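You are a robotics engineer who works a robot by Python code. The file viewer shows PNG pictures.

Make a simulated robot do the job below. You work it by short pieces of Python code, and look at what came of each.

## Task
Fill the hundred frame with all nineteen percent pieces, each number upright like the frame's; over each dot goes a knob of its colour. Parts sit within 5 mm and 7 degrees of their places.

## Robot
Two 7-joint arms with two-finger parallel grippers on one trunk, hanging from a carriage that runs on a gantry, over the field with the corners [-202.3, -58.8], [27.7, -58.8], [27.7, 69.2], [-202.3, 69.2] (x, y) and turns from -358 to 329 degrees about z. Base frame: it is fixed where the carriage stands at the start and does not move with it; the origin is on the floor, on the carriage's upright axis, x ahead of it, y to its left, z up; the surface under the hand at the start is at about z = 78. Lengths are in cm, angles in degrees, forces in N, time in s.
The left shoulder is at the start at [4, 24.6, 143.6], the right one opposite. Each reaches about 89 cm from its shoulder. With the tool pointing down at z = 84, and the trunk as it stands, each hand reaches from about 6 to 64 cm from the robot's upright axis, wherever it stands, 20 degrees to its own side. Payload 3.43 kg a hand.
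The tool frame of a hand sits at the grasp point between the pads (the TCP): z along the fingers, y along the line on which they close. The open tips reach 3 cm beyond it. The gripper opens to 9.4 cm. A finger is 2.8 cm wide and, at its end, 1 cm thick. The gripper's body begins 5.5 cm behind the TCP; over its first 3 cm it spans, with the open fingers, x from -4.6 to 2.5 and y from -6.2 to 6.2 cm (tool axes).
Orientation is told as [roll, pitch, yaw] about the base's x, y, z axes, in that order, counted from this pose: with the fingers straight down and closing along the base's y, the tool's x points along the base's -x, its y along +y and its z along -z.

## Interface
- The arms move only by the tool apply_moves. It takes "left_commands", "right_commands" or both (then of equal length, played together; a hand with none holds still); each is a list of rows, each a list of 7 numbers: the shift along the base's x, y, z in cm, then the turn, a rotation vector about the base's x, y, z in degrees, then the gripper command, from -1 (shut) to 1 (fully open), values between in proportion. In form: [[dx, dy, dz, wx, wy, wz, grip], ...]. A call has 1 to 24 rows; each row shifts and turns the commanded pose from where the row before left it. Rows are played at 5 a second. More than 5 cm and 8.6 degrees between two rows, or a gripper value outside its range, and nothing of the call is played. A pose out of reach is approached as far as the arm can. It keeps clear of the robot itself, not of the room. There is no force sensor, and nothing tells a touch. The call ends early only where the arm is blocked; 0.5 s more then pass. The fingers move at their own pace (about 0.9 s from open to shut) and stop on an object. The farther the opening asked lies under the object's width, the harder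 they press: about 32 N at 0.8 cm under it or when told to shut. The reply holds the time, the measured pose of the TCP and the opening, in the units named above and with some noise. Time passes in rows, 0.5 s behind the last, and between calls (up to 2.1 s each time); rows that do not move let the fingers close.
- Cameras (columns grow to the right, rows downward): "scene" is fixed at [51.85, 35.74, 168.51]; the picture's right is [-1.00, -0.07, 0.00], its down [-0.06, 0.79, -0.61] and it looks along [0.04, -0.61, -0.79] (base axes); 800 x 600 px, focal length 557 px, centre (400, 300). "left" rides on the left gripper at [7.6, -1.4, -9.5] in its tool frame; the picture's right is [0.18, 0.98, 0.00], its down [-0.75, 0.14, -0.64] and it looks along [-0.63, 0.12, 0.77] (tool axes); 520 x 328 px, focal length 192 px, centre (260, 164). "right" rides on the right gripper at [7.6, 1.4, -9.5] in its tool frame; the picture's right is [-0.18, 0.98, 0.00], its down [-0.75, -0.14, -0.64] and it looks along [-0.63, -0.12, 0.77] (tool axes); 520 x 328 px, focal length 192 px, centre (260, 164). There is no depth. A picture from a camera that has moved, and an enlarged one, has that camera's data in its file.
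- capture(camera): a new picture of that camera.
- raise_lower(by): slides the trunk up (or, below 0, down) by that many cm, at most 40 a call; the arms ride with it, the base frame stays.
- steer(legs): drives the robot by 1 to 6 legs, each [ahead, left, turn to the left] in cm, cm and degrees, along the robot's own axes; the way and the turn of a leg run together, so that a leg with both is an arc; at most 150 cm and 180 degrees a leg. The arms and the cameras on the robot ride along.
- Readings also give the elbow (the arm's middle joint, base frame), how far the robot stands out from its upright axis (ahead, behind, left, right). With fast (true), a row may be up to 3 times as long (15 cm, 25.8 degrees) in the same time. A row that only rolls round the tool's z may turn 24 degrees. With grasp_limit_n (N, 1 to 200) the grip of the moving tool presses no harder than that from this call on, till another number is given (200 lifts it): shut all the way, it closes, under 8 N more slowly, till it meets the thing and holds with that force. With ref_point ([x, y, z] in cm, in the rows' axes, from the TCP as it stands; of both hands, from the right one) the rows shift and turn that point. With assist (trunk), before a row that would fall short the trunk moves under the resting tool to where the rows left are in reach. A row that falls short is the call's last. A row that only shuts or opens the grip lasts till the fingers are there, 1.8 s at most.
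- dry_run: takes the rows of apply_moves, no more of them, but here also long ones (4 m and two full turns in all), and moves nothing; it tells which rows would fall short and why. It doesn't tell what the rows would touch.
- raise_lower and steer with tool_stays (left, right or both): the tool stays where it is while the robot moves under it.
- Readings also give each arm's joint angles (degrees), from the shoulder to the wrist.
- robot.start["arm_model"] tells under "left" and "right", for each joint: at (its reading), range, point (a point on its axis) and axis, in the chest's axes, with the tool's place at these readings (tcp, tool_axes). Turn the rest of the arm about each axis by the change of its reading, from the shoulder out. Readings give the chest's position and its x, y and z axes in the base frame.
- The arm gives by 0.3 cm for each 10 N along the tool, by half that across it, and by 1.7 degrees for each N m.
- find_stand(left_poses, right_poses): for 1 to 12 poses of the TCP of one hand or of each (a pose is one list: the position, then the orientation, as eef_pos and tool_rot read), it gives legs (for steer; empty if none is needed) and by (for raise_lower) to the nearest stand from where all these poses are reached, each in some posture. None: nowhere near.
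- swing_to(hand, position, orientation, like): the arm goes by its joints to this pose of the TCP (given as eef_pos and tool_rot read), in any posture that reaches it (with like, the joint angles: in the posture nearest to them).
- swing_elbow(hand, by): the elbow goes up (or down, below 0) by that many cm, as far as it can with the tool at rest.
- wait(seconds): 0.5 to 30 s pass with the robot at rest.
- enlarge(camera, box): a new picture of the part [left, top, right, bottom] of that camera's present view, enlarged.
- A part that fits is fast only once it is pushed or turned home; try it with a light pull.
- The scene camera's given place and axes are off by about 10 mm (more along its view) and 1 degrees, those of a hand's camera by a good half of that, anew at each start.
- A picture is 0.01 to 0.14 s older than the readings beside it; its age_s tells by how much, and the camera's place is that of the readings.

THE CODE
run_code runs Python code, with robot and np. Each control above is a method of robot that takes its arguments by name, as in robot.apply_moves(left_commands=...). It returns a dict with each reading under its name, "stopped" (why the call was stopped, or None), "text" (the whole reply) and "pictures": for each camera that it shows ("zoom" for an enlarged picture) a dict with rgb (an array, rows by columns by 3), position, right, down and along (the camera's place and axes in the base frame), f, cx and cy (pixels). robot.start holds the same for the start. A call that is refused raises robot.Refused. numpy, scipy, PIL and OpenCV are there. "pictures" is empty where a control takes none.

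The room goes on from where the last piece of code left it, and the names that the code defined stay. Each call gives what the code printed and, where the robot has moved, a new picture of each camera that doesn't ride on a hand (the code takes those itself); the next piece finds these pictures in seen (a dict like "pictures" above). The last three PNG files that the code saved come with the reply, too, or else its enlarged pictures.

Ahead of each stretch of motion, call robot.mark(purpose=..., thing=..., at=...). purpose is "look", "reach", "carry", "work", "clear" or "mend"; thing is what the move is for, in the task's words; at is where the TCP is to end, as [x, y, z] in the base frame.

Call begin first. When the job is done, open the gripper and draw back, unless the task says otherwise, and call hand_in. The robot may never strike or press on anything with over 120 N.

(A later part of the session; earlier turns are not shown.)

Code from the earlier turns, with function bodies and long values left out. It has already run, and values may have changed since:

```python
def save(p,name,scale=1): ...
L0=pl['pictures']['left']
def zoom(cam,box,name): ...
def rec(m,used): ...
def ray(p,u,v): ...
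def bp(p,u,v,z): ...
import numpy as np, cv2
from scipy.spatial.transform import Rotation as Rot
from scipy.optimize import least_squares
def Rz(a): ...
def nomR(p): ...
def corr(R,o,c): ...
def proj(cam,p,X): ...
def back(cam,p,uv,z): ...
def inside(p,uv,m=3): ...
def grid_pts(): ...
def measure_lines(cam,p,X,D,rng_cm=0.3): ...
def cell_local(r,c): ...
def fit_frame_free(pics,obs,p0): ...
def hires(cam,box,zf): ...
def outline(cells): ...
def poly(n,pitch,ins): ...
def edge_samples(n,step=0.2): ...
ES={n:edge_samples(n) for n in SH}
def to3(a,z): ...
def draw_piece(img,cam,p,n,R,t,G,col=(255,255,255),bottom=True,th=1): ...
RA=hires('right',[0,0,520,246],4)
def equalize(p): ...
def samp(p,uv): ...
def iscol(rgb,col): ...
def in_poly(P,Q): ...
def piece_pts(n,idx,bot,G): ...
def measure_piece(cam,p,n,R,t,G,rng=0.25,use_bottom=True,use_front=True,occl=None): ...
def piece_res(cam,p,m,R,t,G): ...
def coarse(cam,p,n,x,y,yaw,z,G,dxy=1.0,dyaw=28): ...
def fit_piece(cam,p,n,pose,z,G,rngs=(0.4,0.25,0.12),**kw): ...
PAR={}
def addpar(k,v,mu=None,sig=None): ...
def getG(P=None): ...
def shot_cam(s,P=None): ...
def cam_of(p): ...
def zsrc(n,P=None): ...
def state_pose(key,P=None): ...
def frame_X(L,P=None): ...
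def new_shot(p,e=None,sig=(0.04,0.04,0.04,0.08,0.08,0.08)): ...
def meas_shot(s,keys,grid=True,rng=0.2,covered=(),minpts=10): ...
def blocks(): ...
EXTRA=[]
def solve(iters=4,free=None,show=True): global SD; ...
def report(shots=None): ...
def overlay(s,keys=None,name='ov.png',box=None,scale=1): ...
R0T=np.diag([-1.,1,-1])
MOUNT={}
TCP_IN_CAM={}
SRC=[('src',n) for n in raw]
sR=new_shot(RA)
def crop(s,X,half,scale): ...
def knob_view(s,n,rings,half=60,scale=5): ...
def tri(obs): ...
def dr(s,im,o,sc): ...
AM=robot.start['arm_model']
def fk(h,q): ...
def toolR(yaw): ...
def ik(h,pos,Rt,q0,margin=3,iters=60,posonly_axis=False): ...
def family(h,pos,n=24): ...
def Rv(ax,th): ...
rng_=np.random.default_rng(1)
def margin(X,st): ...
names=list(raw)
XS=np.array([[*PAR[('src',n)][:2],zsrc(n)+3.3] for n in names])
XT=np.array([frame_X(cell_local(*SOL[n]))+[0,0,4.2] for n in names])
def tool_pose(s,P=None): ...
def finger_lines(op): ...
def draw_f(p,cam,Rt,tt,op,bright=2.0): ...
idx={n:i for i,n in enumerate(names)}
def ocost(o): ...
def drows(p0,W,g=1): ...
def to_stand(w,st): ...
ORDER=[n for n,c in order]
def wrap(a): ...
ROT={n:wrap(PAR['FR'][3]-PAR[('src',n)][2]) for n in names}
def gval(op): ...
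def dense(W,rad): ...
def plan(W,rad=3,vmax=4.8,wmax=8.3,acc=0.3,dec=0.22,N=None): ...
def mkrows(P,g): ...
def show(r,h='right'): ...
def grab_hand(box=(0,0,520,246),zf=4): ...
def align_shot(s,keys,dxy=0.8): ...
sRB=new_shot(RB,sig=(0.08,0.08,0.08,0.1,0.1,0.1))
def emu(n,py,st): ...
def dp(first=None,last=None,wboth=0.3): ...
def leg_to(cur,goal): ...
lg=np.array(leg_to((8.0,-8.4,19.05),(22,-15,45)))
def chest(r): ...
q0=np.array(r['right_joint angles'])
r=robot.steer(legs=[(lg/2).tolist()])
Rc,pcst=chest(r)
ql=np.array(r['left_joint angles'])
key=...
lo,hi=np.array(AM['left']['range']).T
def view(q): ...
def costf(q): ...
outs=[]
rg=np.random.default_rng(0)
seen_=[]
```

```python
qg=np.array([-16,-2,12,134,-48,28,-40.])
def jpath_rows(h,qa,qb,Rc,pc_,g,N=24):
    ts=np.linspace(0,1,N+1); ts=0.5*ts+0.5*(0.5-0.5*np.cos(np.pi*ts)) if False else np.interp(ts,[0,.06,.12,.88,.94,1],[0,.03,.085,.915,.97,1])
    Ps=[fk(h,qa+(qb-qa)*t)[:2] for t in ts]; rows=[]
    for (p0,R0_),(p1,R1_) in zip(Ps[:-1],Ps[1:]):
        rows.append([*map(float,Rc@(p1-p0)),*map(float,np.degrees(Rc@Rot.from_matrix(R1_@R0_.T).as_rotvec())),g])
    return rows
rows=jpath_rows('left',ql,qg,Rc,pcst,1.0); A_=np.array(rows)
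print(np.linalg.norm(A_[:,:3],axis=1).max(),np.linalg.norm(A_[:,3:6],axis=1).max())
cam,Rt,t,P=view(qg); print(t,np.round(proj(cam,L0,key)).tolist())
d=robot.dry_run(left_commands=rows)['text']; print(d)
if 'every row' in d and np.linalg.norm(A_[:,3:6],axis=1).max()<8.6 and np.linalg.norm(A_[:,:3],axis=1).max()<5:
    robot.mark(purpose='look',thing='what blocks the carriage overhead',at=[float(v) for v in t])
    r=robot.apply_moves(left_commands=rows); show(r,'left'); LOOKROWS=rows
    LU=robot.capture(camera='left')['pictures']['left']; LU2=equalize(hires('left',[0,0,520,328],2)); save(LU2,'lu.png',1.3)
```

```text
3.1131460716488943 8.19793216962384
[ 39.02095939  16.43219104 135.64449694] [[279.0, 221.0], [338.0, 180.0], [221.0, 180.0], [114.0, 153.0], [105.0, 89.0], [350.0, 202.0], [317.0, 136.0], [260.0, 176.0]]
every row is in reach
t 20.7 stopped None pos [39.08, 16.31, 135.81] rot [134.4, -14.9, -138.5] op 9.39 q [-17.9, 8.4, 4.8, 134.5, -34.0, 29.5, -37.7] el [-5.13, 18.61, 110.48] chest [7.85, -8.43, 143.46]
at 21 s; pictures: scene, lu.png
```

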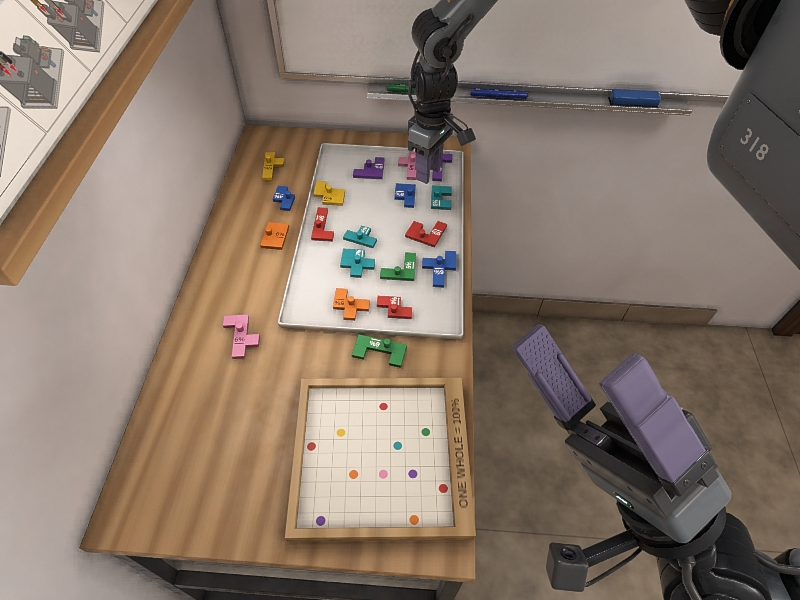

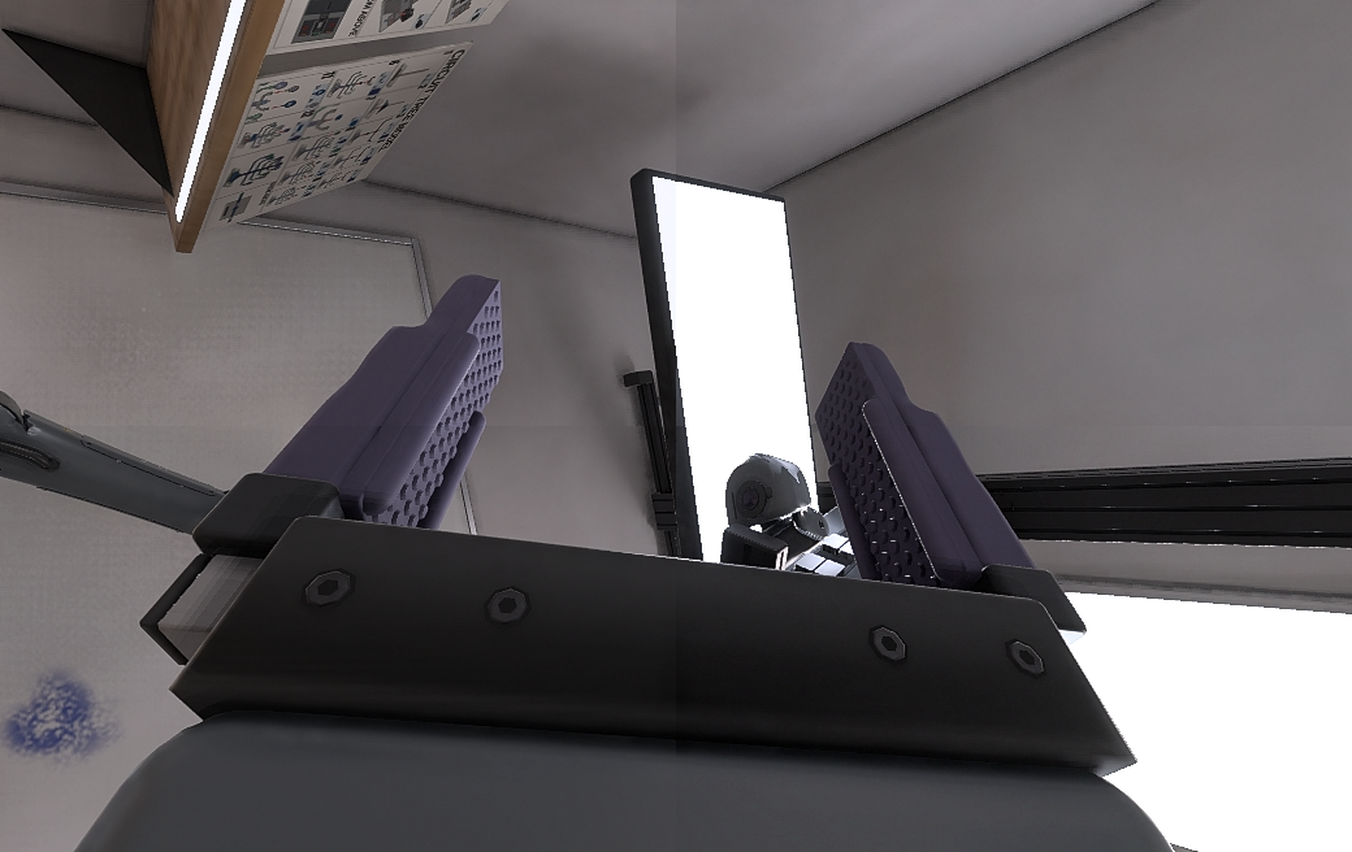

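```python
z=equalize(hires('left',[225,50,355,230],4)); save(dict(rgb=z['rgb']),'lu3.png',1.3); LU3=z
camU=cam_of(LU2); print(camU[1])
for nm,uv in dict(panel_c1=(632,175),panel_c1b=(645,169),panel_c2=(786,198),panel_l=(682,560),panel_r=(818,490),rail_end=(635,375),corner=(765,191),ceil_edge=(1150,3),ceil_edge2=(365,181),shelf=(190,250),shelf2=(177,250),shelf3=(283,0),shelf4=(150,60),rail_r=(1350,457),rail_r2=(980,472),wheel=(765,485)).items():
    d=back(camU,LU2,np.array(uv)/1.3,camU[1][2]+100)-camU[1]
    print(nm,np.round(d/100,3),[np.round(camU[1]+d/100*(zz-camU[1][2])).tolist() for zz in (230,260)],'y=-88.5:',np.round(camU[1]+d*(-88.5-camU[1][1])/d[1]))
```

```text
[ 39.22519858  24.24373148 126.76909681]
panel_c1 [ 0.615 -0.839  1.   ] [[103.0, -62.0, 230.0], [121.0, -88.0, 260.0]] y=-88.5: [122. -88. 261.]
panel_c1b [ 0.609 -0.794  1.   ] [[102.0, -58.0, 230.0], [120.0, -82.0, 260.0]] y=-88.5: [126. -88. 269.]
panel_c2 [ 0.388 -0.442  1.   ] [[79.0, -21.0, 230.0], [91.0, -35.0, 260.0]] y=-88.5: [138. -89. 382.]
panel_l [-0.408 -0.921  1.   ] [[-3.0, -71.0, 230.0], [-15.0, -98.0, 260.0]] y=-88.5: [-11. -88. 249.]
panel_r [-0.229 -0.488  1.   ] [[16.0, -26.0, 230.0], [9.0, -41.0, 260.0]] y=-88.5: [-14. -88. 358.]
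rail_end [ 0.116 -0.964  1.   ] [[51.0, -75.0, 230.0], [55.0, -104.0, 260.0]] y=-88.5: [ 53. -88. 244.]
corner [ 0.422 -0.485  1.   ] [[83.0, -26.0, 230.0], [95.0, -40.0, 260.0]] y=-88.5: [137. -88. 359.]
ceil_edge [0.42  0.114 1.   ] [[83.0, 36.0, 230.0], [95.0, 39.0, 260.0]] y=-88.5: [-377.  -89. -865.]
ceil_edge2 [ 1.293 -2.413  1.   ] [[173.0, -225.0, 230.0], [211.0, -297.0, 260.0]] y=-88.5: [100. -88. 173.]
shelf [ 2.529 -6.819  1.   ] [[300.0, -680.0, 230.0], [376.0, -884.0, 260.0]] y=-88.5: [ 81. -88. 143.]
shelf2 [ 2.788 -7.554  1.   ] [[327.0, -756.0, 230.0], [411.0, -982.0, 260.0]] y=-88.5: [ 81. -89. 142.]
shelf3 [ 2.463 -2.937  1.   ] [[294.0, -279.0, 230.0], [367.0, -367.0, 260.0]] y=-88.5: [134. -88. 165.]
shelf4 [ 4.406 -6.729  1.   ] [[494.0, -670.0, 230.0], [626.0, -872.0, 260.0]] y=-88.5: [113. -88. 144.]
rail_r [-0.215  0.224  1.   ] [[17.0, 47.0, 230.0], [11.0, 54.0, 260.0]] y=-88.5: [ 147.  -88. -376.]
rail_r2 [-0.209 -0.178  1.   ] [[18.0, 6.0, 230.0], [11.0, 1.0, 260.0]] y=-88.5: [-93. -88. 761.]
wheel [-0.212 -0.617  1.   ] [[17.0, -39.0, 230.0], [11.0, -58.0, 260.0]] y=-88.5: [  1. -88. 310.]
at 21 s; pictures: lu3.png
```

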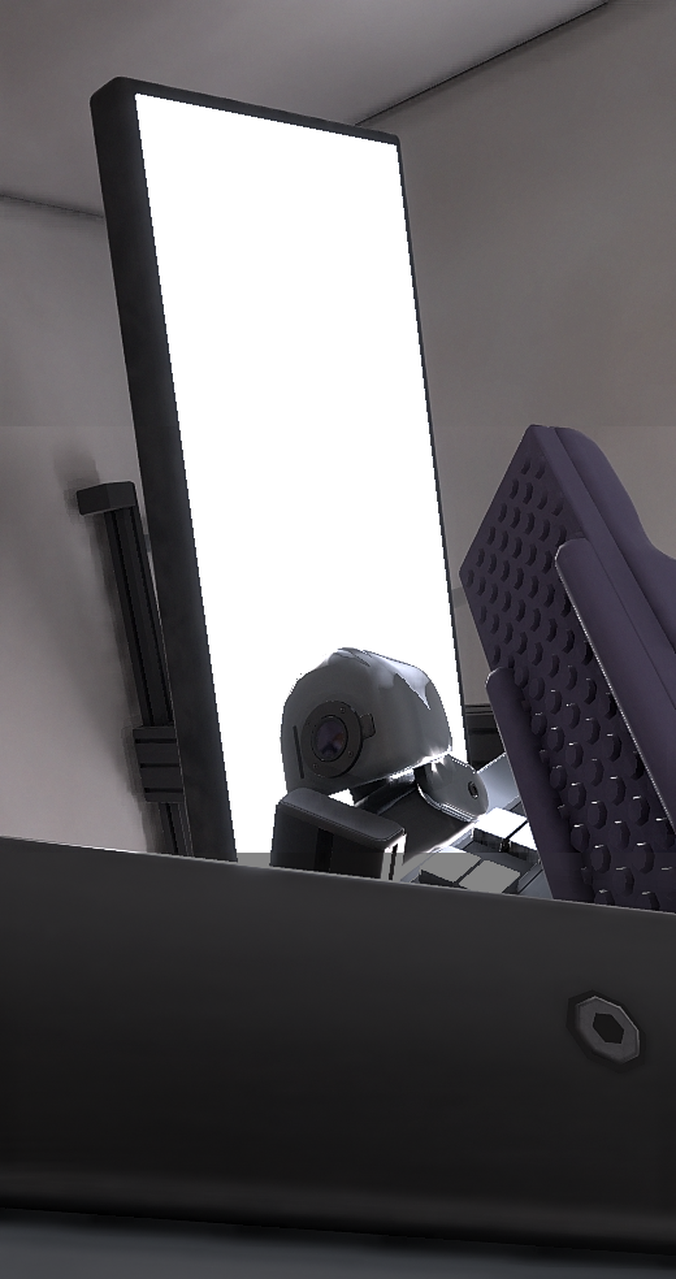

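```python
def dirv(p,uv,cam): 
    d=cam[0]@np.array([(uv[0]/1.3-p['cx'])/p['f'],(uv[1]/1.3-p['cy'])/p['f'],1]); return d/np.linalg.norm(d)
a1,a2,b1,b2=[dirv(LU3,u,camU) for u in [(137,95),(236,850),(397,142),(467,755)]]
Ld=np.cross(np.cross(a1,a2),np.cross(b1,b2)); Ld/=np.linalg.norm(Ld); Sd=np.cross(np.cross(a1,b1),Ld); Sd/=np.linalg.norm(Sd); print('long',Ld,'short',Sd,'normal',np.cross(Ld,Sd))
nrm=np.cross(Ld,Sd)
for D in (80,90,100,110):
    P1=a1*D; print(D,[np.round(camU[1]+d*(P1@nrm)/(d@nrm)).tolist() for d in (a1,b1,a2,b2)])
def stand_of(f):
    x=np.array([7.85,-8.43,19.05])
    for l in f.get('legs') or []:
        x[:2]+=(Rz(x[2])@[l[0],l[1],0])[:2]; x[2]+=l[2]
    return np.round(x,1)
for p in [[95,y,84] for y in (-32,-35,-38,-41,-44,-47)]+[[82,-61,82.3],[84.3,-48.7,82.3],[64,-73,82.8],[73,-63,82.8],[47.5,-75.5,82.8],[85,-66,82.3]]+[[x,-105,90] for x in (30,10,-10,-30,-50,-70)]:
    f=robot.find_stand(right_poses=[p+[0,0,0]]); print(p,f.get('by'),stand_of(f))
```

```text
long [-0.99781598 -0.06537388 -0.00946208] short [ 0.02446188 -0.23264508 -0.97225402] normal [ 0.06135871 -0.97036206  0.23373615]
80 [[73.0, -20.0, 184.0], [72.0, -14.0, 211.0], [17.0, -24.0, 184.0], [17.0, -17.0, 211.0]]
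90 [[77.0, -26.0, 192.0], [76.0, -18.0, 222.0], [14.0, -30.0, 191.0], [14.0, -23.0, 221.0]]
100 [[81.0, -31.0, 199.0], [80.0, -23.0, 233.0], [11.0, -36.0, 198.0], [11.0, -28.0, 232.0]]
110 [[85.0, -37.0, 206.0], [84.0, -28.0, 243.0], [9.0, -42.0, 205.0], [8.0, -33.0, 243.0]]
[95, -32, 84] -30.0 [27.7 -5.2 19. ]
[95, -35, 84] -40.0 [27.7 -5.2 19. ]
[95, -38, 84] -40.0 [27.7 -5.2 19. ]
[95, -41, 84] -30.0 [27.7 -3.3 34. ]
[95, -44, 84] -30.0 [27.7 -3.3 34. ]
[95, -47, 84] -40.0 [27.7 -3.3 34. ]
[82, -61, 82.3] -30.0 [27.7 -5.2 19. ]
[84.3, -48.7, 82.3] -20.0 [27.7 -5.2 19. ]
[64, -73, 82.8] -20.0 [27.7 -5.2 19. ]
[73, -63, 82.8] -30.0 [22.  -3.5 19. ]
[47.5, -75.5, 82.8] -30.0 [ 7.8 -8.4 19. ]
[85, -66, 82.3] -10.0 [ 27.7 -42.6  19. ]
[30, -105, 90] 0.0 [  3.5 -41.7  19. ]
[10, -105, 90] 0.0 [  3.5 -41.7  19. ]
[-10, -105, 90] 0.0 [ -3.6 -44.1  19. ]
[-30, -105, 90] -10.0 [-10.7 -46.6  19. ]
[-50, -105, 90] -10.0 [-24.9 -51.5  19. ]
[-70, -105, 90] -10.0 [-39.1 -56.4  19. ]
at 21 s; pictures: scene
```

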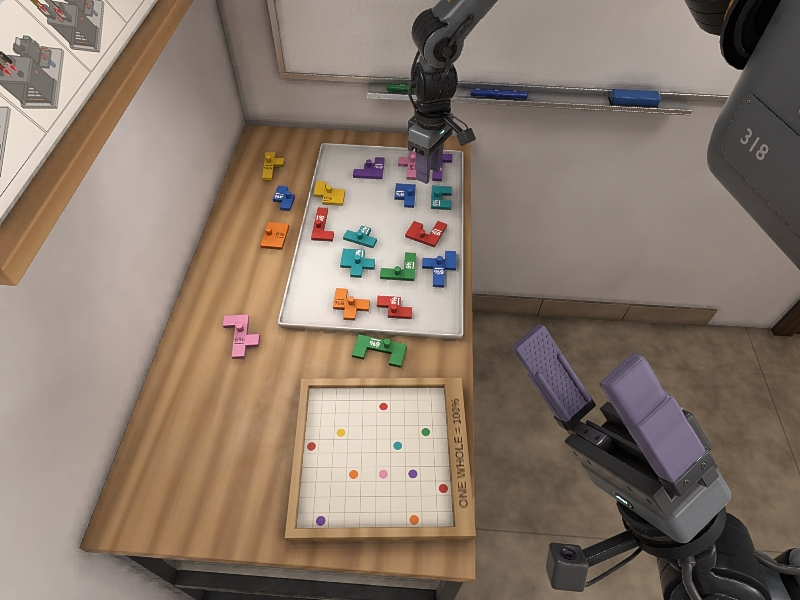

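```python
for nm,uv in dict(tip=(5,33),wall_top=(150,62),front=(170,190)).items():
    d=back(camU,LU2,np.array(uv)/1.3,camU[1][2]+100)-camU[1]; print(nm,[np.round(camU[1]+d*(xx-camU[1][0])/d[0]) for xx in (81,99)])
acc=[]
for rep in range(16):
    N=500000
    q1=rng_.uniform(-66,150,N); q2=rng_.uniform(-23,130,N); q3=rng_.uniform(-147,100,N); q4=rng_.uniform(10,144,N)
    R3=Rv([0,-1,0],q1)@Rv([-1,0,0],q2)@Rv([0,0,-1],q3); R4=R3@Rv([0,-1,0],q4)
    el=np.array([4,-24.6,0])+R3@np.array([3.1,0,-33.9]); w5=el+R4@np.array([-3.1,0,-28.3])
    d=-R4[:,2,:]
    q6=np.degrees(np.arcsin(np.clip(d[:,0],-1,1))); q5=np.degrees(np.arctan2(-d[:,1],-d[:,2]))
    fl=np.abs(q5)>90; q5=np.where(fl,q5-180*np.sign(q5),q5); q6=np.where(fl,180*np.sign(q6)-q6,q6)
    R5=R4@Rv([-1,0,0],q5); tcp=w5+R5@np.array([0,0,-7.8])+np.array([0,0,-19.])
    mg=np.min([q1+66,q2+23,144-q4,(q4-12),(84-np.abs(q5))*2+6,115-np.abs(q6),147-np.abs(q3)],0)
    ok=(mg>0)&(np.abs(q5)<84)&(tcp[:,2]<-24)&(tcp[:,2]>-66)&(np.abs(q6)<70)
    acc.append(np.c_[tcp,mg,q1,q2,q3,q4,q5,q6,el][ok])
ACC=np.concatenate(acc)
MM=np.full((60,70,15),-10.)
ix=np.clip(((ACC[:,0]+50)/2.5).astype(int),0,59); iy=np.clip(((ACC[:,1]+110)/2.5).astype(int),0,69); iz=((ACC[:,2]+66)/3).astype(int)
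np.maximum.at(MM,(ix,iy,iz),ACC[:,3])
res=[]
for x in (15,18,21,24,27):
    for hd in range(5,46,5):
      for z in (143,139,135,131,127,123,119):
        st=(x,-5,hd,z); m=np.minimum(np.minimum(margin(XS,st),margin(XT,st)),np.minimum(margin(XS+[0,0,5],st),margin(XT+[0,0,5],st))); res.append((st,m))
for k in (0,1,2):
    res.sort(key=lambda r:-np.sort(r[1])[k])
    for st,m in res[:5]: print(k,st,[(names[i],round(m[i])) for i in np.argsort(m)[:6]])
for hd in (15,25,35,45):
    print(hd,[(z,round(margin(XS[idx['y5']],(27.5,-6,hd,z))[0]),round(margin(XS[idx['b4']],(27.5,-6,hd,z))[0])) for z in (135,131,127,123,119,115,111)])
```

```text
tip [array([ 81., -42., 128.]), array([ 99., -70., 128.])]
wall_top [array([ 81., -40., 136.]), array([ 99., -67., 140.])]
front [array([ 81., -67., 139.]), array([  99., -106.,  145.])]
0 (27, -5, 25, 127) [('y5', -7), ('r4', -5), ('g6', 0), ('b6', 1), ('g5', 5), ('k6', 9)]
0 (27, -5, 30, 127) [('y5', -8), ('g6', -7), ('r4', -6), ('b6', 2), ('g5', 4), ('k6', 6)]
0 (27, -5, 30, 131) [('y5', -9), ('r4', 5), ('g6', 6), ('b6', 9), ('g5', 10), ('k6', 11)]
0 (27, -5, 20, 127) [('y5', -9), ('b6', 0), ('r4', 0), ('g6', 2), ('g5', 7), ('k6', 12)]
0 (27, -5, 25, 131) [('y5', -10), ('r4', 6), ('b6', 8), ('g6', 8), ('g5', 10), ('k6', 14)]
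1 (27, -5, 25, 143) [('y5', -10), ('o6', 27), ('r4', 27), ('r5', 27), ('b6', 27), ('b4', 27)]
1 (24, -5, 35, 143) [('y5', -10), ('b4', 25), ('r4', 26), ('g6', 29), ('b6', 30), ('g5', 31)]
1 (27, -5, 30, 143) [('y5', -10), ('r4', 25), ('g6', 28), ('b6', 28), ('g5', 29), ('o6', 30)]
1 (27, -5, 35, 143) [('y5', -10), ('r4', 24), ('g6', 26), ('g5', 29), ('b6', 30), ('k6', 30)]
1 (27, -5, 20, 143) [('y5', -10), ('o6', 23), ('r5', 25), ('b4', 26), ('p5', 27), ('b6', 27)]
2 (24, -5, 25, 143) [('y5', -10), ('b4', 18), ('b6', 29), ('o6', 29), ('r4', 31), ('r5', 31)]
2 (27, -5, 30, 143) [('y5', -10), ('r4', 25), ('g6', 28), ('b6', 28), ('g5', 29), ('o6', 30)]
2 (21, -5, 25, 143) [('y5', -10), ('b4', 1), ('o6', 28), ('p6', 28), ('b6', 30), ('p5', 31)]
2 (21, -5, 30, 143) [('y5', -10), ('b4', 3), ('p6', 28), ('b6', 30), ('o6', 30), ('r4', 30)]
2 (24, -5, 30, 143) [('y5', -10), ('b4', 22), ('r4', 28), ('b6', 29), ('g6', 31), ('g5', 31)]
15 [(135, -10, 41), (131, -10, 47), (127, -9, 49), (123, -9, 43), (119, -9, 35), (115, -9, 32), (111, -2, 37)]
25 [(135, -10, 50), (131, -9, 57), (127, -2, 62), (123, 2, 64), (119, 2, 64), (115, 8, 64), (111, 18, 62)]
35 [(135, -10, 56), (131, -3, 62), (127, 4, 66), (123, 17, 65), (119, 25, 63), (115, 34, 61), (111, 38, 60)]
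45 [(135, -10, 54), (131, -9, 56), (127, 1, 56), (123, 13, 55), (119, 15, 56), (115, 30, 58), (111, 35, 60)]
at 21 s; pictures: none, as the robot has not moved
```

```python
back_rows=[[-v for v in row[:6]]+[1.0] for row in LOOKROWS[::-1]]
d=robot.dry_run(left_commands=back_rows)['text']; print(d)
if 'every row' in d:
    robot.mark(purpose='clear',thing='left hand, out of the way',at=[20.8,33.9,92.2])
    r=robot.apply_moves(left_commands=back_rows); show(r,'left'); show(r)
CMD=np.array([50.15,-58.03,92.95,-29.7])
def to_stand(w,st):
    q=(np.array([w[0]-st[0],w[1]-st[1],w[2]-st[3]]))@Rz(st[2]); q=Rz(19.05)@q+[7.85,-8.43,143.45]; return [q[0],q[1],q[2],w[3]-st[2]+19.05]
PY={n:(85-ROT[n]) if ROT[n]>-30 else 55-ROT[n] for n in names}; PY['p5']=-15; PY['k5']=40; PY['r5']=-60; PY['y5']=125
for st in [(25,-5,30,143.5),(26,-5,33,141),(24,-5,30,140)]:
    print(st)
    for n in ORDER:
        tx=emu(n,PY[n],st)
        if 'every row' not in tx: print('  ',n,round(PY[n]),tx[28:130])
```

```text
every row is in reach
t 26.0 stopped None pos [20.63, 33.9, 92.23] rot [0.1, 0.2, 49.0] op 9.39 q [-23.7, -8.3, 20.6, 119.6, 11.6, -94.7, -3.6] el [-5.4, 8.82, 111.41] chest [7.85, -8.44, 143.44]
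t 26.0 stopped None pos [50.22, -58.07, 93.0] rot [-0.1, -0.1, -29.7] op 3.41 q [43.8, 91.0, -93.8, 92.7, -40.1, -1.5, 139.8] el [32.1, -62.17, 141.45] chest [7.85, -8.44, 143.44]
(25, -5, 30, 143.5)
   y5 125  row 2, 3, 4, 5 (row 2: the arm is stretched; short by 9.8 cm and 10.0 degrees; another posture of the
(26, -5, 33, 141)
   y5 125  row 2, 3, 4, 5 (row 2: the arm is stretched; short by 7.4 cm and 8.0 degrees; another posture of the 
(24, -5, 30, 140)
   y5 125  row 2, 3, 4, 5 (row 2: the arm is stretched; short by 8.4 cm and 9.0 degrees; another posture of the
at 26 s; pictures: scene
```

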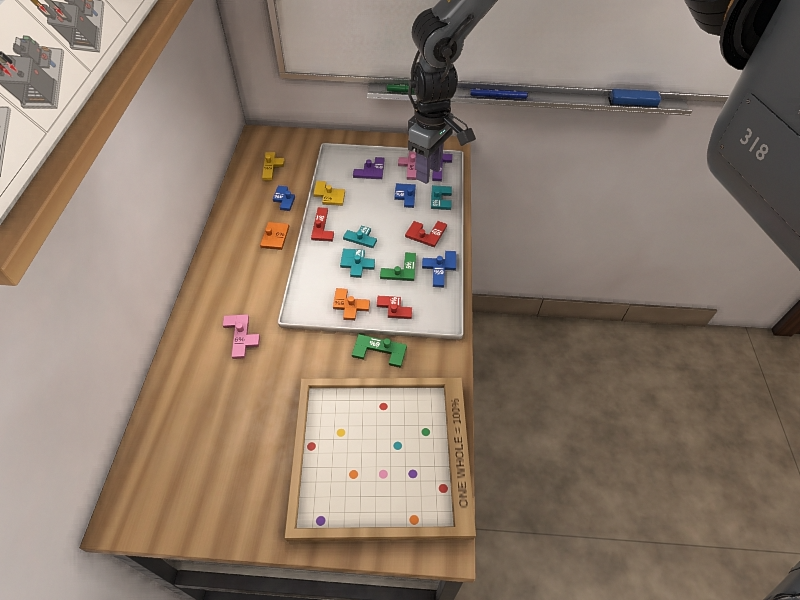

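```python
robot.mark(purpose='reach',thing='purple 5% piece',at=[50,-58,93])
r=robot.steer(legs=[leg_to((7.85,-8.44,19.05),(27.0,-5.2,33))],tool_stays='right'); print(r['text'])
```

```text
clock: 30.7
left_eef_pos: [28.47, 39.04, 92.17]
left_tool_rot: [0.1, 0.1, 63.7]
left_opening: 9.39
left_joint angles: [-23.8, -8.1, 20.5, 120.1, 11.6, -95.3, -3.5]
left_elbow: [9.46, 8.52, 110.94]
right_eef_pos: [50.89, -57.66, 92.99]
right_tool_rot: [-0.2, -0.1, -29.1]
right_opening: 3.41
right_joint angles: [25.1, 102.0, -135.1, 106.4, 19.1, -4.8, 142.3]
right_elbow: [59.24, -53.66, 146.65]
trunk travel left (down, up): [-58.4, 19.7]
robot x, y, heading: [26.74, -5.22, 33.6]
stands out: [31.4, 14.7, 42.0, 64.5]
chest position: [26.88, -5.13, 143.18]
chest axes: [[0.831, 0.5563, 0.0], [-0.5563, 0.831, -0.0001], [0.0, 0.0001, 1.0]]
at 31 s; pictures: scene
```

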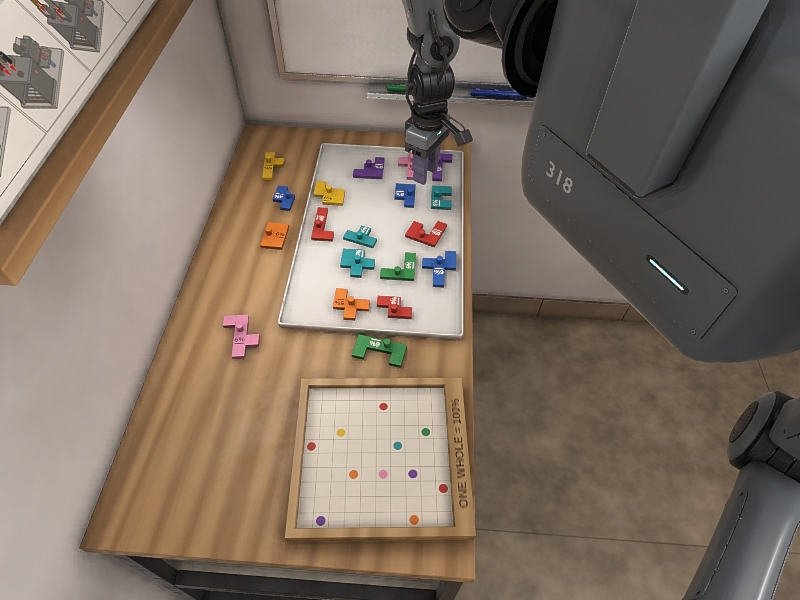

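```python
LAST=r; Rc,pcst=chest(r); q0=np.array(r['right_joint angles'])
CMD=np.array([50.85,-57.66,92.97,-29.1])
def sim_path(q,W,rad=3,margin=0.5):
    P=plan(W,rad); out=[]
    for w in P:
        q,e,Pj=ik('right',(w[:3]-pcst)@Rc,Rc.T@toolR(w[3]),q,margin=margin)
        out.append(np.r_[w,q,Rc@Pj[3]+pcst,e])
    return np.array(out)
np.set_printoptions(linewidth=200,suppress=True)
o=sim_path(q0,[CMD,[47.5,-75.5,88,-15],[47.5,-75.5,82.8,-15],[47.5,-75.5,88,-15],[63.9,11.5,88,80],[63.9,11.5,83.6,80]])
print(np.round(o[::3]))
# postures for the same / next pose, and the tool's path if the joints are interpolated
for tgt in ([50.9,-57.7,93,-29],[49,-66,91,-20],[55,-45,95,-15]):
    print(tgt); got=[]
    for k in range(60):
        seed=np.array(AM['right']['range']).T; seed=rg.uniform(seed[0],seed[1])
        q,e,P=ik('right',(np.array(tgt[:3])-pcst)@Rc,Rc.T@toolR(tgt[3]),seed)
        if e>0.1: continue
        el=Rc@P[3]+pcst
        if any(np.linalg.norm(el-g)<7 for g in got): continue
        got.append(el)
        path=np.array([Rc@fk('right',q0+(q-q0)*t)[0]+pcst for t in np.linspace(0,1,11)])
        print('  ',np.round(q),'elbow',np.round(el),'path min',np.round(path.min(0)),'max',np.round(path.max(0)))
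```

```text
[[  51.  -58.   93.  -29.   25.  102. -135.  106.   19.   -4.  142.   59.  -54.  147.    0.]
 [  50.  -64.   91.  -24.   22.   91. -146.   91.   34.    1.  147.   61.  -53.  141.    0.]
 [  48.  -76.   85.  -15.  -25.   63. -126.   38.   54.    4.  172.   52.  -52.  128.    0.]
 [  50.  -65.   88.   -3.    8.   84. -135.   84.   37.   -1.  132.   61.  -52.  137.    0.]
 [  52.  -51.   88.   12.   21.   93. -126.  108.   15.  -15.  106.   62.  -52.  142.    0.]
 [  55.  -36.   88.   28.   30.   88. -116.  121.   -4.  -32.   99.   63.  -51.  139.    0.]
 [  58.  -22.   88.   43.   40.   71. -107.  123.  -33.  -43.  111.   68.  -45.  132.    0.]
 [  60.   -8.   88.   59.   49.   48. -101.  113.  -58.  -40.  121.   72.  -32.  126.    0.]
 [  63.    6.   88.   74.   56.   27.  -98.   93.  -66.  -31.  111.   72.  -19.  125.    0.]
 [  64.   12.   84.   80.   56.   16. -100.   75.  -61.  -27.   99.   70.  -13.  124.    0.]]
[50.9, -57.7, 93, -29]
   [143.  82.  96. 105.  31.  -7. 150.] elbow [ 64. -51. 144.] path min [ 15. -77.  93.] max [104. -17. 198.]
   [   7.   -3.  122.  106.  -26. -100.  -34.] elbow [ 46. -22. 109.] path min [ 51. -61.  88.] max [109.  -4. 134.]
   [  82.  140. -144.  105.  -31.   -7.  111.] elbow [ 36. -57. 144.] path min [ 51. -62.  93.] max [ 55. -58.  96.]
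   [  16.   12.  142.   98.  -81. -109.   -1.] elbow [ 54. -27. 111.] path min [ 51. -66.  88.] max [110. -11. 140.]
   [  40.  106. -144.  106.   13.   -3.  139.] elbow [ 57. -55. 148.] path min [ 51. -58.  93.] max [ 51. -58.  93.]
   [-61.  10.  65.  99. -76. -31.  85.] elbow [ 25. -46. 126.] path min [ 51. -58.  81.] max [ 67. -15.  93.]
   [ -16.   -4.   85.  100.   71. -106.  -93.] elbow [ 37. -29. 110.] path min [ 51. -58.  88.] max [102. -12. 114.]
[49, -66, 91, -20]
   [156.  91.  77.  87.  38.   2. 145.] elbow [ 61. -53. 140.] path min [ 15. -83.  91.] max [107. -24. 198.]
   [-59.  16.  69.  79. -72. -27.  60.] elbow [ 28. -48. 126.] path min [ 49. -66.  79.] max [ 72. -22.  93.]
   [ -4.  15. 134.  78. -76. -97.  -3.] elbow [ 46. -35. 111.] path min [ 49. -69.  88.] max [110. -18. 122.]
   [  92.  144. -142.   86.  -39.    1.   88.] elbow [ 34. -56. 140.] path min [ 49. -70.  91.] max [ 58. -58.  97.]
[55, -45, 95, -15]
   [-62.  14.  53. 120. -79. -38.  98.] elbow [ 27. -47. 126.] path min [ 51. -58.  83.] max [ 61. -10.  95.]
   [  17.  -20.  117.  124.  -37. -101.  -31.] elbow [ 46. -11. 111.] path min [ 51. -58.  87.] max [104.   6. 140.]
   [ 83.  48. 141. 123.  51. -27. 156.] elbow [ 76. -34. 138.] path min [ 39. -79.  93.] max [101.  -8. 191.]
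   [-63. 112. -49. 124.  26. -22. 144.] elbow [ 70. -44. 146.] path min [ 51. -58.  93.] max [ 57. -45.  97.]
   [154.  75. 104. 125.  13. -20. 138.] elbow [ 65. -49. 148.] path min [ 14. -69.  93.] max [101. -12. 198.]
   [ 59.  25. 133. 120.  80. -39. 166.] elbow [ 73. -23. 126.] path min [ 51. -76.  93.] max [101.  -6. 180.]
   [ -19.  -20.   68.  123.   53. -102.  -72.] elbow [ 31. -21. 112.] path min [ 51. -58.  87.] max [ 93.  -1. 112.]
   [  33.  108. -121.  125.   -3.  -20.  131.] elbow [ 57. -54. 149.] path min [ 51. -58.  93.] max [ 55. -45.  95.]
   [  89.  139. -141.  124.  -43.  -25.  112.] elbow [ 37. -57. 141.] path min [ 51. -58.  93.] max [ 55. -45.  95.]
   [ -31.  -11.   52.  120.   81. -108.  -82.] elbow [ 29. -29. 113.] path min [ 51. -58.  87.] max [ 87.  -8. 103.]
at 31 s; pictures: none, as the robot has not moved
```

```python
libp=r'''
import itertools
def finger_mask(p,op,Rm=None):
    Rm_,om=corr(MOUNT['right'][0],MOUNT['right'][1],PAR['right']); cam=(Rm_,om)
    M=np.zeros(p['rgb'].shape[:2],np.uint8)
    def hull(P):
        uv=proj(cam,p,np.array(P,float)); cv2.fillConvexPoly(M,cv2.convexHull(np.round(uv).astype(np.int32)),1)
    for sg in (1,-1):
        h=op/2
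        hull([(x,sg*y,z) for x in(-1.6,1.6) for y in (h-0.15,h+1.15) for z in (0,3.15)])
        hull([(x,sg*y,z) for x in(-1.7,1.7) for y,z in ((h-0.25,1.2),(h+1.65,1.2),(h-0.3,-5.6),(h+2.5,-5.6),(h+2.3,-2))])
    hull([(x,y,z) for x in (-3,2.75) for y in (-6.3,6.3) for z in (-5.3,-8)])
    return M
def unmask(p,m):
    if 'mask' not in p or len(m['idx'])==0: return m
    u=np.clip(m['uv'].astype(int),0,[p['mask'].shape[1]-1,p['mask'].shape[0]-1]); ok=p['mask'][u[:,1],u[:,0]]==0
    return {k:(v if k=='n' else v[ok]) for k,v in m.items()}
if '_mp0' not in globals(): _mp0=measure_piece
def measure_piece(cam,p,*a,**k): return unmask(p,_mp0(cam,p,*a,**k))
def go(W,grip,rad=3,pre=None,post=None,check=True,**kw):
    """move the right hand through waypoints; grip = opening in cm (or start,end) ; pre/post = extra rows"""
    global CMD,LAST
    lim={k:kw.pop(k) for k in ('grasp_limit_n',) if k in kw}
    P=plan([CMD]+list(W),rad,**kw); n=len(P)-1
    g=[gval(o) for o in (np.linspace(grip[0],grip[1],n+1)[1:] if hasattr(grip,'__len__') else [grip]*n)]
    rows=(pre or [])+mkrows(P,g)+(post or [])
    chunks=[rows] if len(rows)<=24 else [rows[:len(rows)//2],rows[len(rows)//2:]]
    for c in chunks:
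        if check:
            d=robot.dry_run(right_commands=c)['text']
            if 'every row' not in d: raise RuntimeError(d)
        LAST=robot.apply_moves(right_commands=c,**lim); a=np.array(c).sum(0); CMD=CMD+[a[0],a[1],a[2],a[5]]
        if LAST['stopped']: show(LAST); raise RuntimeError(LAST['text'])
    print(len(rows),'rows; cmd',np.round(CMD,2)); show(LAST); return LAST
def shot_tcp(s,nominal=True):
    if nominal: Rt=s['R']@MOUNT['right'][0].T; t=s['o']+s['R']@TCP_IN_CAM['right']
    else: Rt,t=tool_pose(s)
    return np.r_[t,Rot.from_matrix(Rt@R0T).as_euler('xyz',degrees=True)]
def look(keys,sig=(0.08,0.08,0.08,0.1,0.1,0.1),zf=4):
    p=grab_hand(zf=zf,box=(0,0,520,246)); p['mask']=finger_mask(p,LAST['right_opening'])
    s=new_shot(p,sig=sig); s['cmd']=CMD.copy(); s['read']=np.r_[LAST['right_eef_pos'],LAST['right_tool_rot']]; s['q']=np.array(LAST['right_joint angles'])
    align_shot(s,keys); meas_shot(s,keys,rng=0.15,covered=[k[1] for k in keys if k[0]=='dst'])
    return s
'''
exec(libp)
sRC=look(SRC); print(np.round(shot_tcp(sRC),2),sRC['read'],np.round(PAR[sRC['e']],2))
s=PAR[('src','p5')]; print(s,zsrc('p5'))
robot.mark(purpose='reach',thing='purple 5% piece',at=[float(s[0]),float(s[1]),82.8])
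go([[s[0],s[1]+1.5,zsrc('p5')+3+4.0,3]],3.4)
sP=look(SRC); print(np.round(shot_tcp(sP),2),sP['read'],np.round(PAR[sP['e']],2))
solve(3); report([sRB,sRC,sP])
im=sP['p']['rgb'].copy(); cs,_=cv2.findContours(sP['p']['mask'],cv2.RETR_LIST,cv2.CHAIN_APPROX_NONE); cv2.drawContours(im,cs,-1,(0,255,0),1)
overlay(dict(sP,p=dict(sP['p'],rgb=im)),SRC,'ovR.png',scale=0.6)
```

```text
[ 50.73 -57.6   92.86  -0.2    0.02 -29.  ] [ 50.89 -57.66  92.99  -0.2   -0.1  -29.1 ] [-0.05 -0.03  0.04 -0.   -0.15 -0.1 ]
[ 47.77661763 -75.36947613 -90.37756267] 79.48582141908064
8 rows; cmd [ 47.78 -73.87  86.49   3.  ]
t 32.6 stopped None pos [47.67, -73.91, 86.52] rot [0.1, 0.1, 3.0] op 3.41 q [-20.6, 69.9, -123.3, 52.3, 51.3, 4.4, 143.7] el [55.46, -52.64, 130.84] chest [26.88, -5.2, 143.39]
[ 47.63 -73.81  86.39   0.2    0.1    3.05] [ 47.67 -73.91  86.52   0.1    0.1    3.  ] [-0.1  -0.18  0.11 -0.04 -0.1  -0.01]
scene [ 0.7   -0.504  0.164 -0.545  0.9   -0.268] +- [0.297 0.231 0.402 0.012 0.097 0.127]
left [ 0.198 -0.054  0.251 -0.31  -0.034 -0.134] +- [0.222 0.248 0.298 0.1   0.14  0.153]
right [-0.411  0.05   0.38   0.372  0.246 -0.203] +- [0.136 0.213 0.263 0.052 0.113 0.132]
FR [56.089 -0.06  79.603  4.58 ] +- [0.215 0.209 0.314 0.16 ]
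G [2.399 0.036 0.876] +- [0.007 0.001 0.003]
zs [78.213 78.714] +- [0.315 0.314]
4 right [ 0.02  0.01 -0.04  0.08  0.08  0.03] o6:38/0.6 p6:47/0.2 k5:24/0.2 p5:44/0.1 b5:51/0.1 t5:57/0.1 r5:70/0.2 t4:51/0.2 r6:45/0.1 t6:61/0.2 g5:33/0.6
5 right [-0.03 -0.    0.01  0.02 -0.09 -0.07] p6:24/0.3 k5:11/0.2 p5:45/0.1 b5:41/0.1 t5:60/0.1 r5:41/0.3 t4:52/0.2 r6:42/0.1 t6:64/0.1 g5:33/0.3
6 right [-0.02 -0.06  0.08 -0.03 -0.05  0.03] k5:29/0.4 p5:59/0.4 b5:33/0.6 t5:60/0.6 r6:33/0.5
at 33 s; pictures: scene, ovR.png
```

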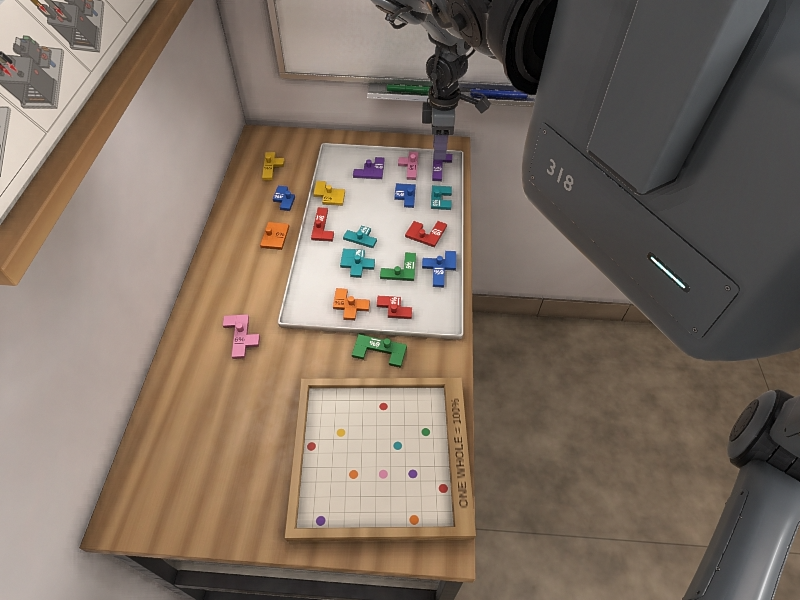

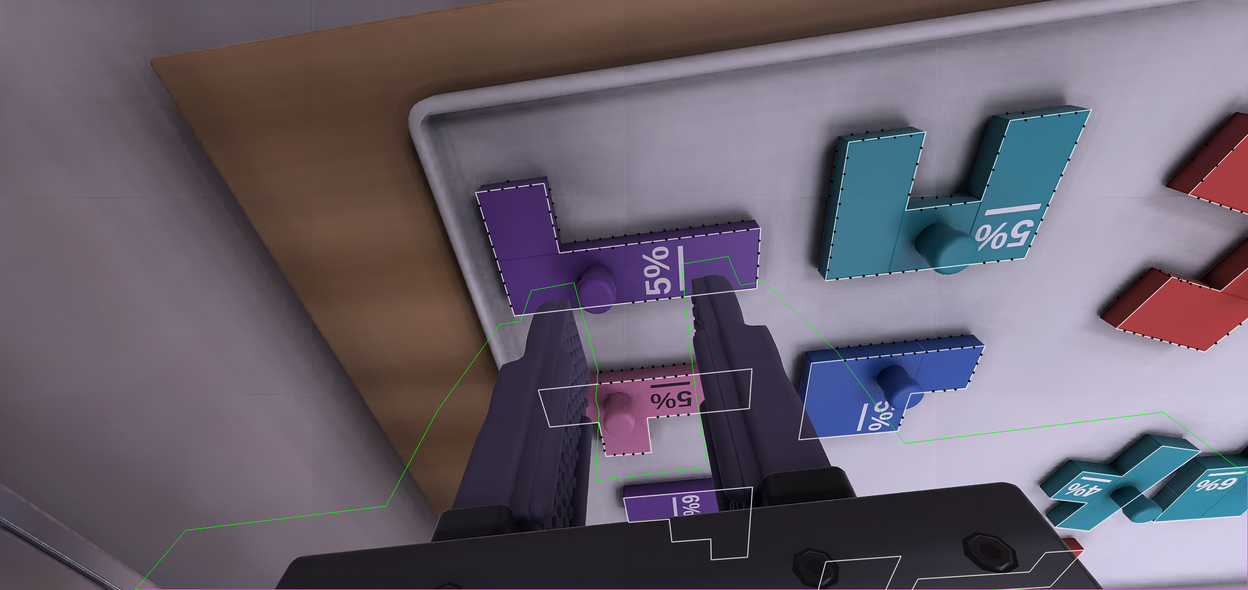

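```python
def toolcam(): return corr(MOUNT['right'][0],MOUNT['right'][1],PAR['right'])
tiles=[]
for p,op in ((RA,9.39),(sP['p'],3.41)):
    im=draw_f(p,toolcam(),np.eye(3),np.zeros(3),op,2.6)
    for sg in (-1,1):
        u=proj(toolcam(),p,np.array([0.3,sg*(op/2+0.3),3.])).astype(int); print(op,sg,u-[90,110])
        tiles.append(cv2.resize(im[u[1]-110:u[1]+110,u[0]-90:u[0]+90],None,fx=2.5,fy=2.5,interpolation=cv2.INTER_CUBIC))
save(dict(rgb=np.hstack(tiles)),'f1.png')
z=robot.enlarge(camera='scene',box=[405,120,485,180])['pictures']['zoom']; z['cam']='scene'
Rt,tt=tool_pose(sP); a=draw_f(z,cam_of(z),Rt,tt,3.41,1.8); draw_piece(a,cam_of(z),z,'p5',*state_pose(('src','p5')),getG()); save(dict(rgb=a),'f2.png')
for k,m in sP['pcs'].items():
    res=piece_res(shot_cam(sP),sP['p'],m,*state_pose(k),getG())/m['sc']; A_,N_,D_=ES[k[1]]
    print(k[1],[(tuple(np.round(N_[m['idx']][g][0]@Rz(PAR[k][2])[:2,:2].T).astype(int)),int(b),round(float(np.median(res[g])),3)) for b in (0,1) for d in ((1,0),(-1,0),(0,1),(0,-1)) for g in [(m['bot']==b)&(np.abs(N_[m['idx']]-d).sum(1)<.1)] if g.sum()>2])
```

```text
9.39 -1 [708 460]
9.39 1 [1250  374]
3.41 -1 [861 436]
3.41 1 [1079  401]
k5 [((np.int64(1), np.int64(0)), 0, -0.015), ((np.int64(-1), np.int64(0)), 0, -0.009), ((np.int64(0), np.int64(-1)), 0, -0.013), ((np.int64(-1), np.int64(0)), 1, -0.002)]
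p5 [((np.int64(0), np.int64(-1)), 0, -0.002), ((np.int64(0), np.int64(1)), 0, 0.009), ((np.int64(1), np.int64(0)), 0, 0.001), ((np.int64(-1), np.int64(0)), 0, 0.0), ((np.int64(0), np.int64(1)), 1, 0.007), ((np.int64(-1), np.int64(0)), 1, -0.004)]
b5 [((np.int64(0), np.int64(1)), 0, -0.005), ((np.int64(-1), np.int64(0)), 0, 0.037), ((np.int64(1), np.int64(0)), 0, 0.006), ((np.int64(-1), np.int64(0)), 1, -0.014)]
t5 [((np.int64(1), np.int64(0)), 0, 0.002), ((np.int64(-1), np.int64(0)), 0, 0.041), ((np.int64(0), np.int64(1)), 0, 0.009), ((np.int64(0), np.int64(-1)), 0, 0.041), ((np.int64(-1), np.int64(0)), 1, -0.003), ((np.int64(0), np.int64(-1)), 1, 0.01)]
r6 [((np.int64(0), np.int64(1)), 0, -0.004), ((np.int64(0), np.int64(-1)), 0, -0.002), ((np.int64(-1), np.int64(0)), 0, 0.042), ((np.int64(1), np.int64(0)), 0, 0.009), ((np.int64(0), np.int64(-1)), 1, 0.046), ((np.int64(-1), np.int64(0)), 1, 0.097)]
at 33 s; pictures: f1.png, f2.png
```

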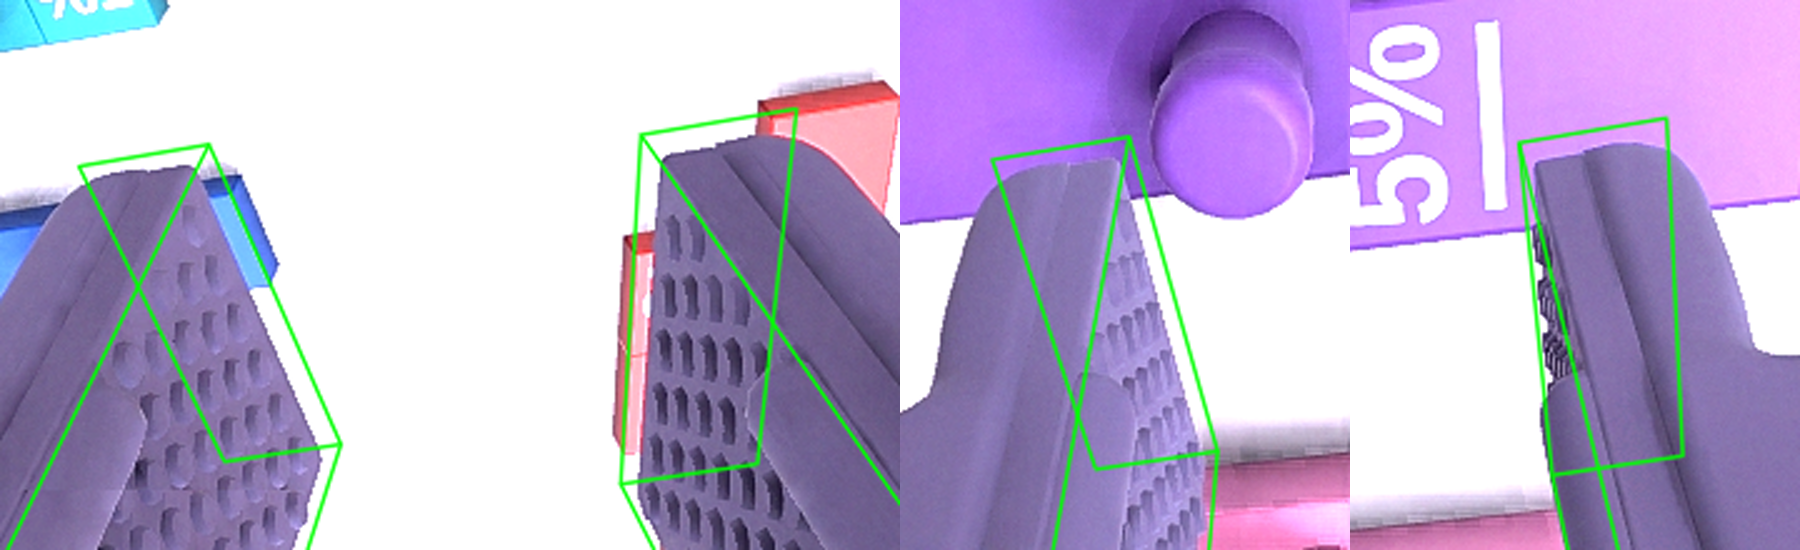

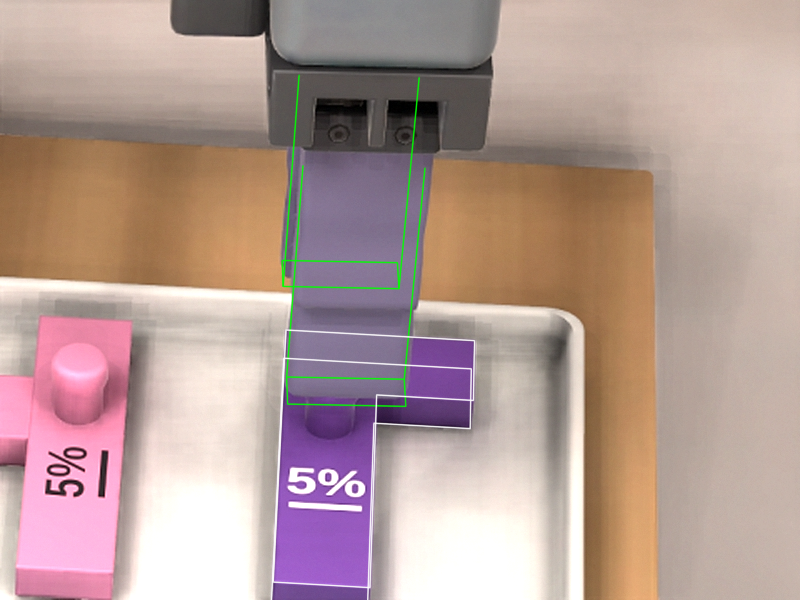

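```python
addpar('fing',[1.3,0.05,2.95],sig=[0.1,0.1,0.05])
FOBS=[(RA,9.39,-1,1,(786,527.2)),(RA,9.39,1,1,(1336,437.2)),(sP['p'],3.41,-1,1,(947.8,500)),(sP['p'],3.41,1,1,(1153.4,465.4)),(RA,9.39,-1,-1,(836,645.2)),(RA,9.39,1,-1,(1326,571))]
def ffin(P):
    cam=corr(MOUNT['right'][0],MOUNT['right'][1],P['right']); f=P['fing']
    return np.concatenate([(proj(cam,p,np.array([sx*f[0],sg*(op/2+f[1]),f[2]]))-uv)/(1.0 if sx>0 else 2.5) for p,op,sg,sx,uv in FOBS])
EXTRA[:]=[(ffin,['right','fing'],False,('fing',None))]
# better nominal mount: rotation from the task's figures, averaged over readings
print(np.round(MOUNT['right'][0].T,4))
solve(4); print(PAR['fing'],np.round(ffin(PAR),1))
for s in (sR,sRB,sRC,sP): print(np.round(shot_tcp(s),2),np.round(PAR[s['e']],2),s.get('read'),s.get('cmd'))
print(PAR[('src','p5')],zsrc('p5'))
```

```text
[[-0.1849  0.9828  0.0006]
 [-0.7525 -0.1412 -0.6433]
 [-0.6321 -0.1194  0.7656]]
scene [ 0.807 -0.396  0.282 -0.545  0.863 -0.318] +- [0.19  0.104 0.301 0.011 0.067 0.087]
left [ 0.207 -0.207  0.327 -0.308  0.004 -0.18 ] +- [0.174 0.135 0.138 0.1   0.12  0.127]
right [-0.424 -0.06   0.501  0.373  0.288 -0.258] +- [0.02  0.039 0.081 0.052 0.083 0.084]
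FR [56.02  -0.05  79.441  4.642] +- [0.129 0.156 0.107 0.109]
G [2.399 0.036 0.876] +- [0.006 0.001 0.003]
zs [78.051 78.551] +- [0.109 0.108]
[1.34904438 0.08449574 2.94528715] [-0.4 -0.  -0.4 -1.   0.2  0.3  0.3  0.9  0.6 -0.8  0.2  0.3]
[ 41.92 -44.54 105.26   0.     0.1    0.  ] [ 0.02  0.04 -0.05 -0.04  0.02  0.02] None None
[ 49.91 -58.05  92.87   0.08   0.11 -30.13] [ 0.02  0.01 -0.04  0.09  0.08  0.03] None None
[ 50.73 -57.6   92.86  -0.2    0.02 -29.  ] [-0.03 -0.    0.01  0.02 -0.09 -0.08] [ 50.89 -57.66  92.99  -0.2   -0.1  -29.1 ] [ 50.85 -57.66  92.97 -29.1 ]
[ 47.63 -73.81  86.39   0.2    0.1    3.05] [-0.   -0.06  0.09 -0.03 -0.05  0.02] [ 47.67 -73.91  86.52   0.1    0.1    3.  ] [ 47.77661763 -73.86947613  86.48582142   3.        ]
[ 47.73286981 -75.25304639 -90.10851133] 79.42739908209813
at 33 s; pictures: none, as the robot has not moved
```

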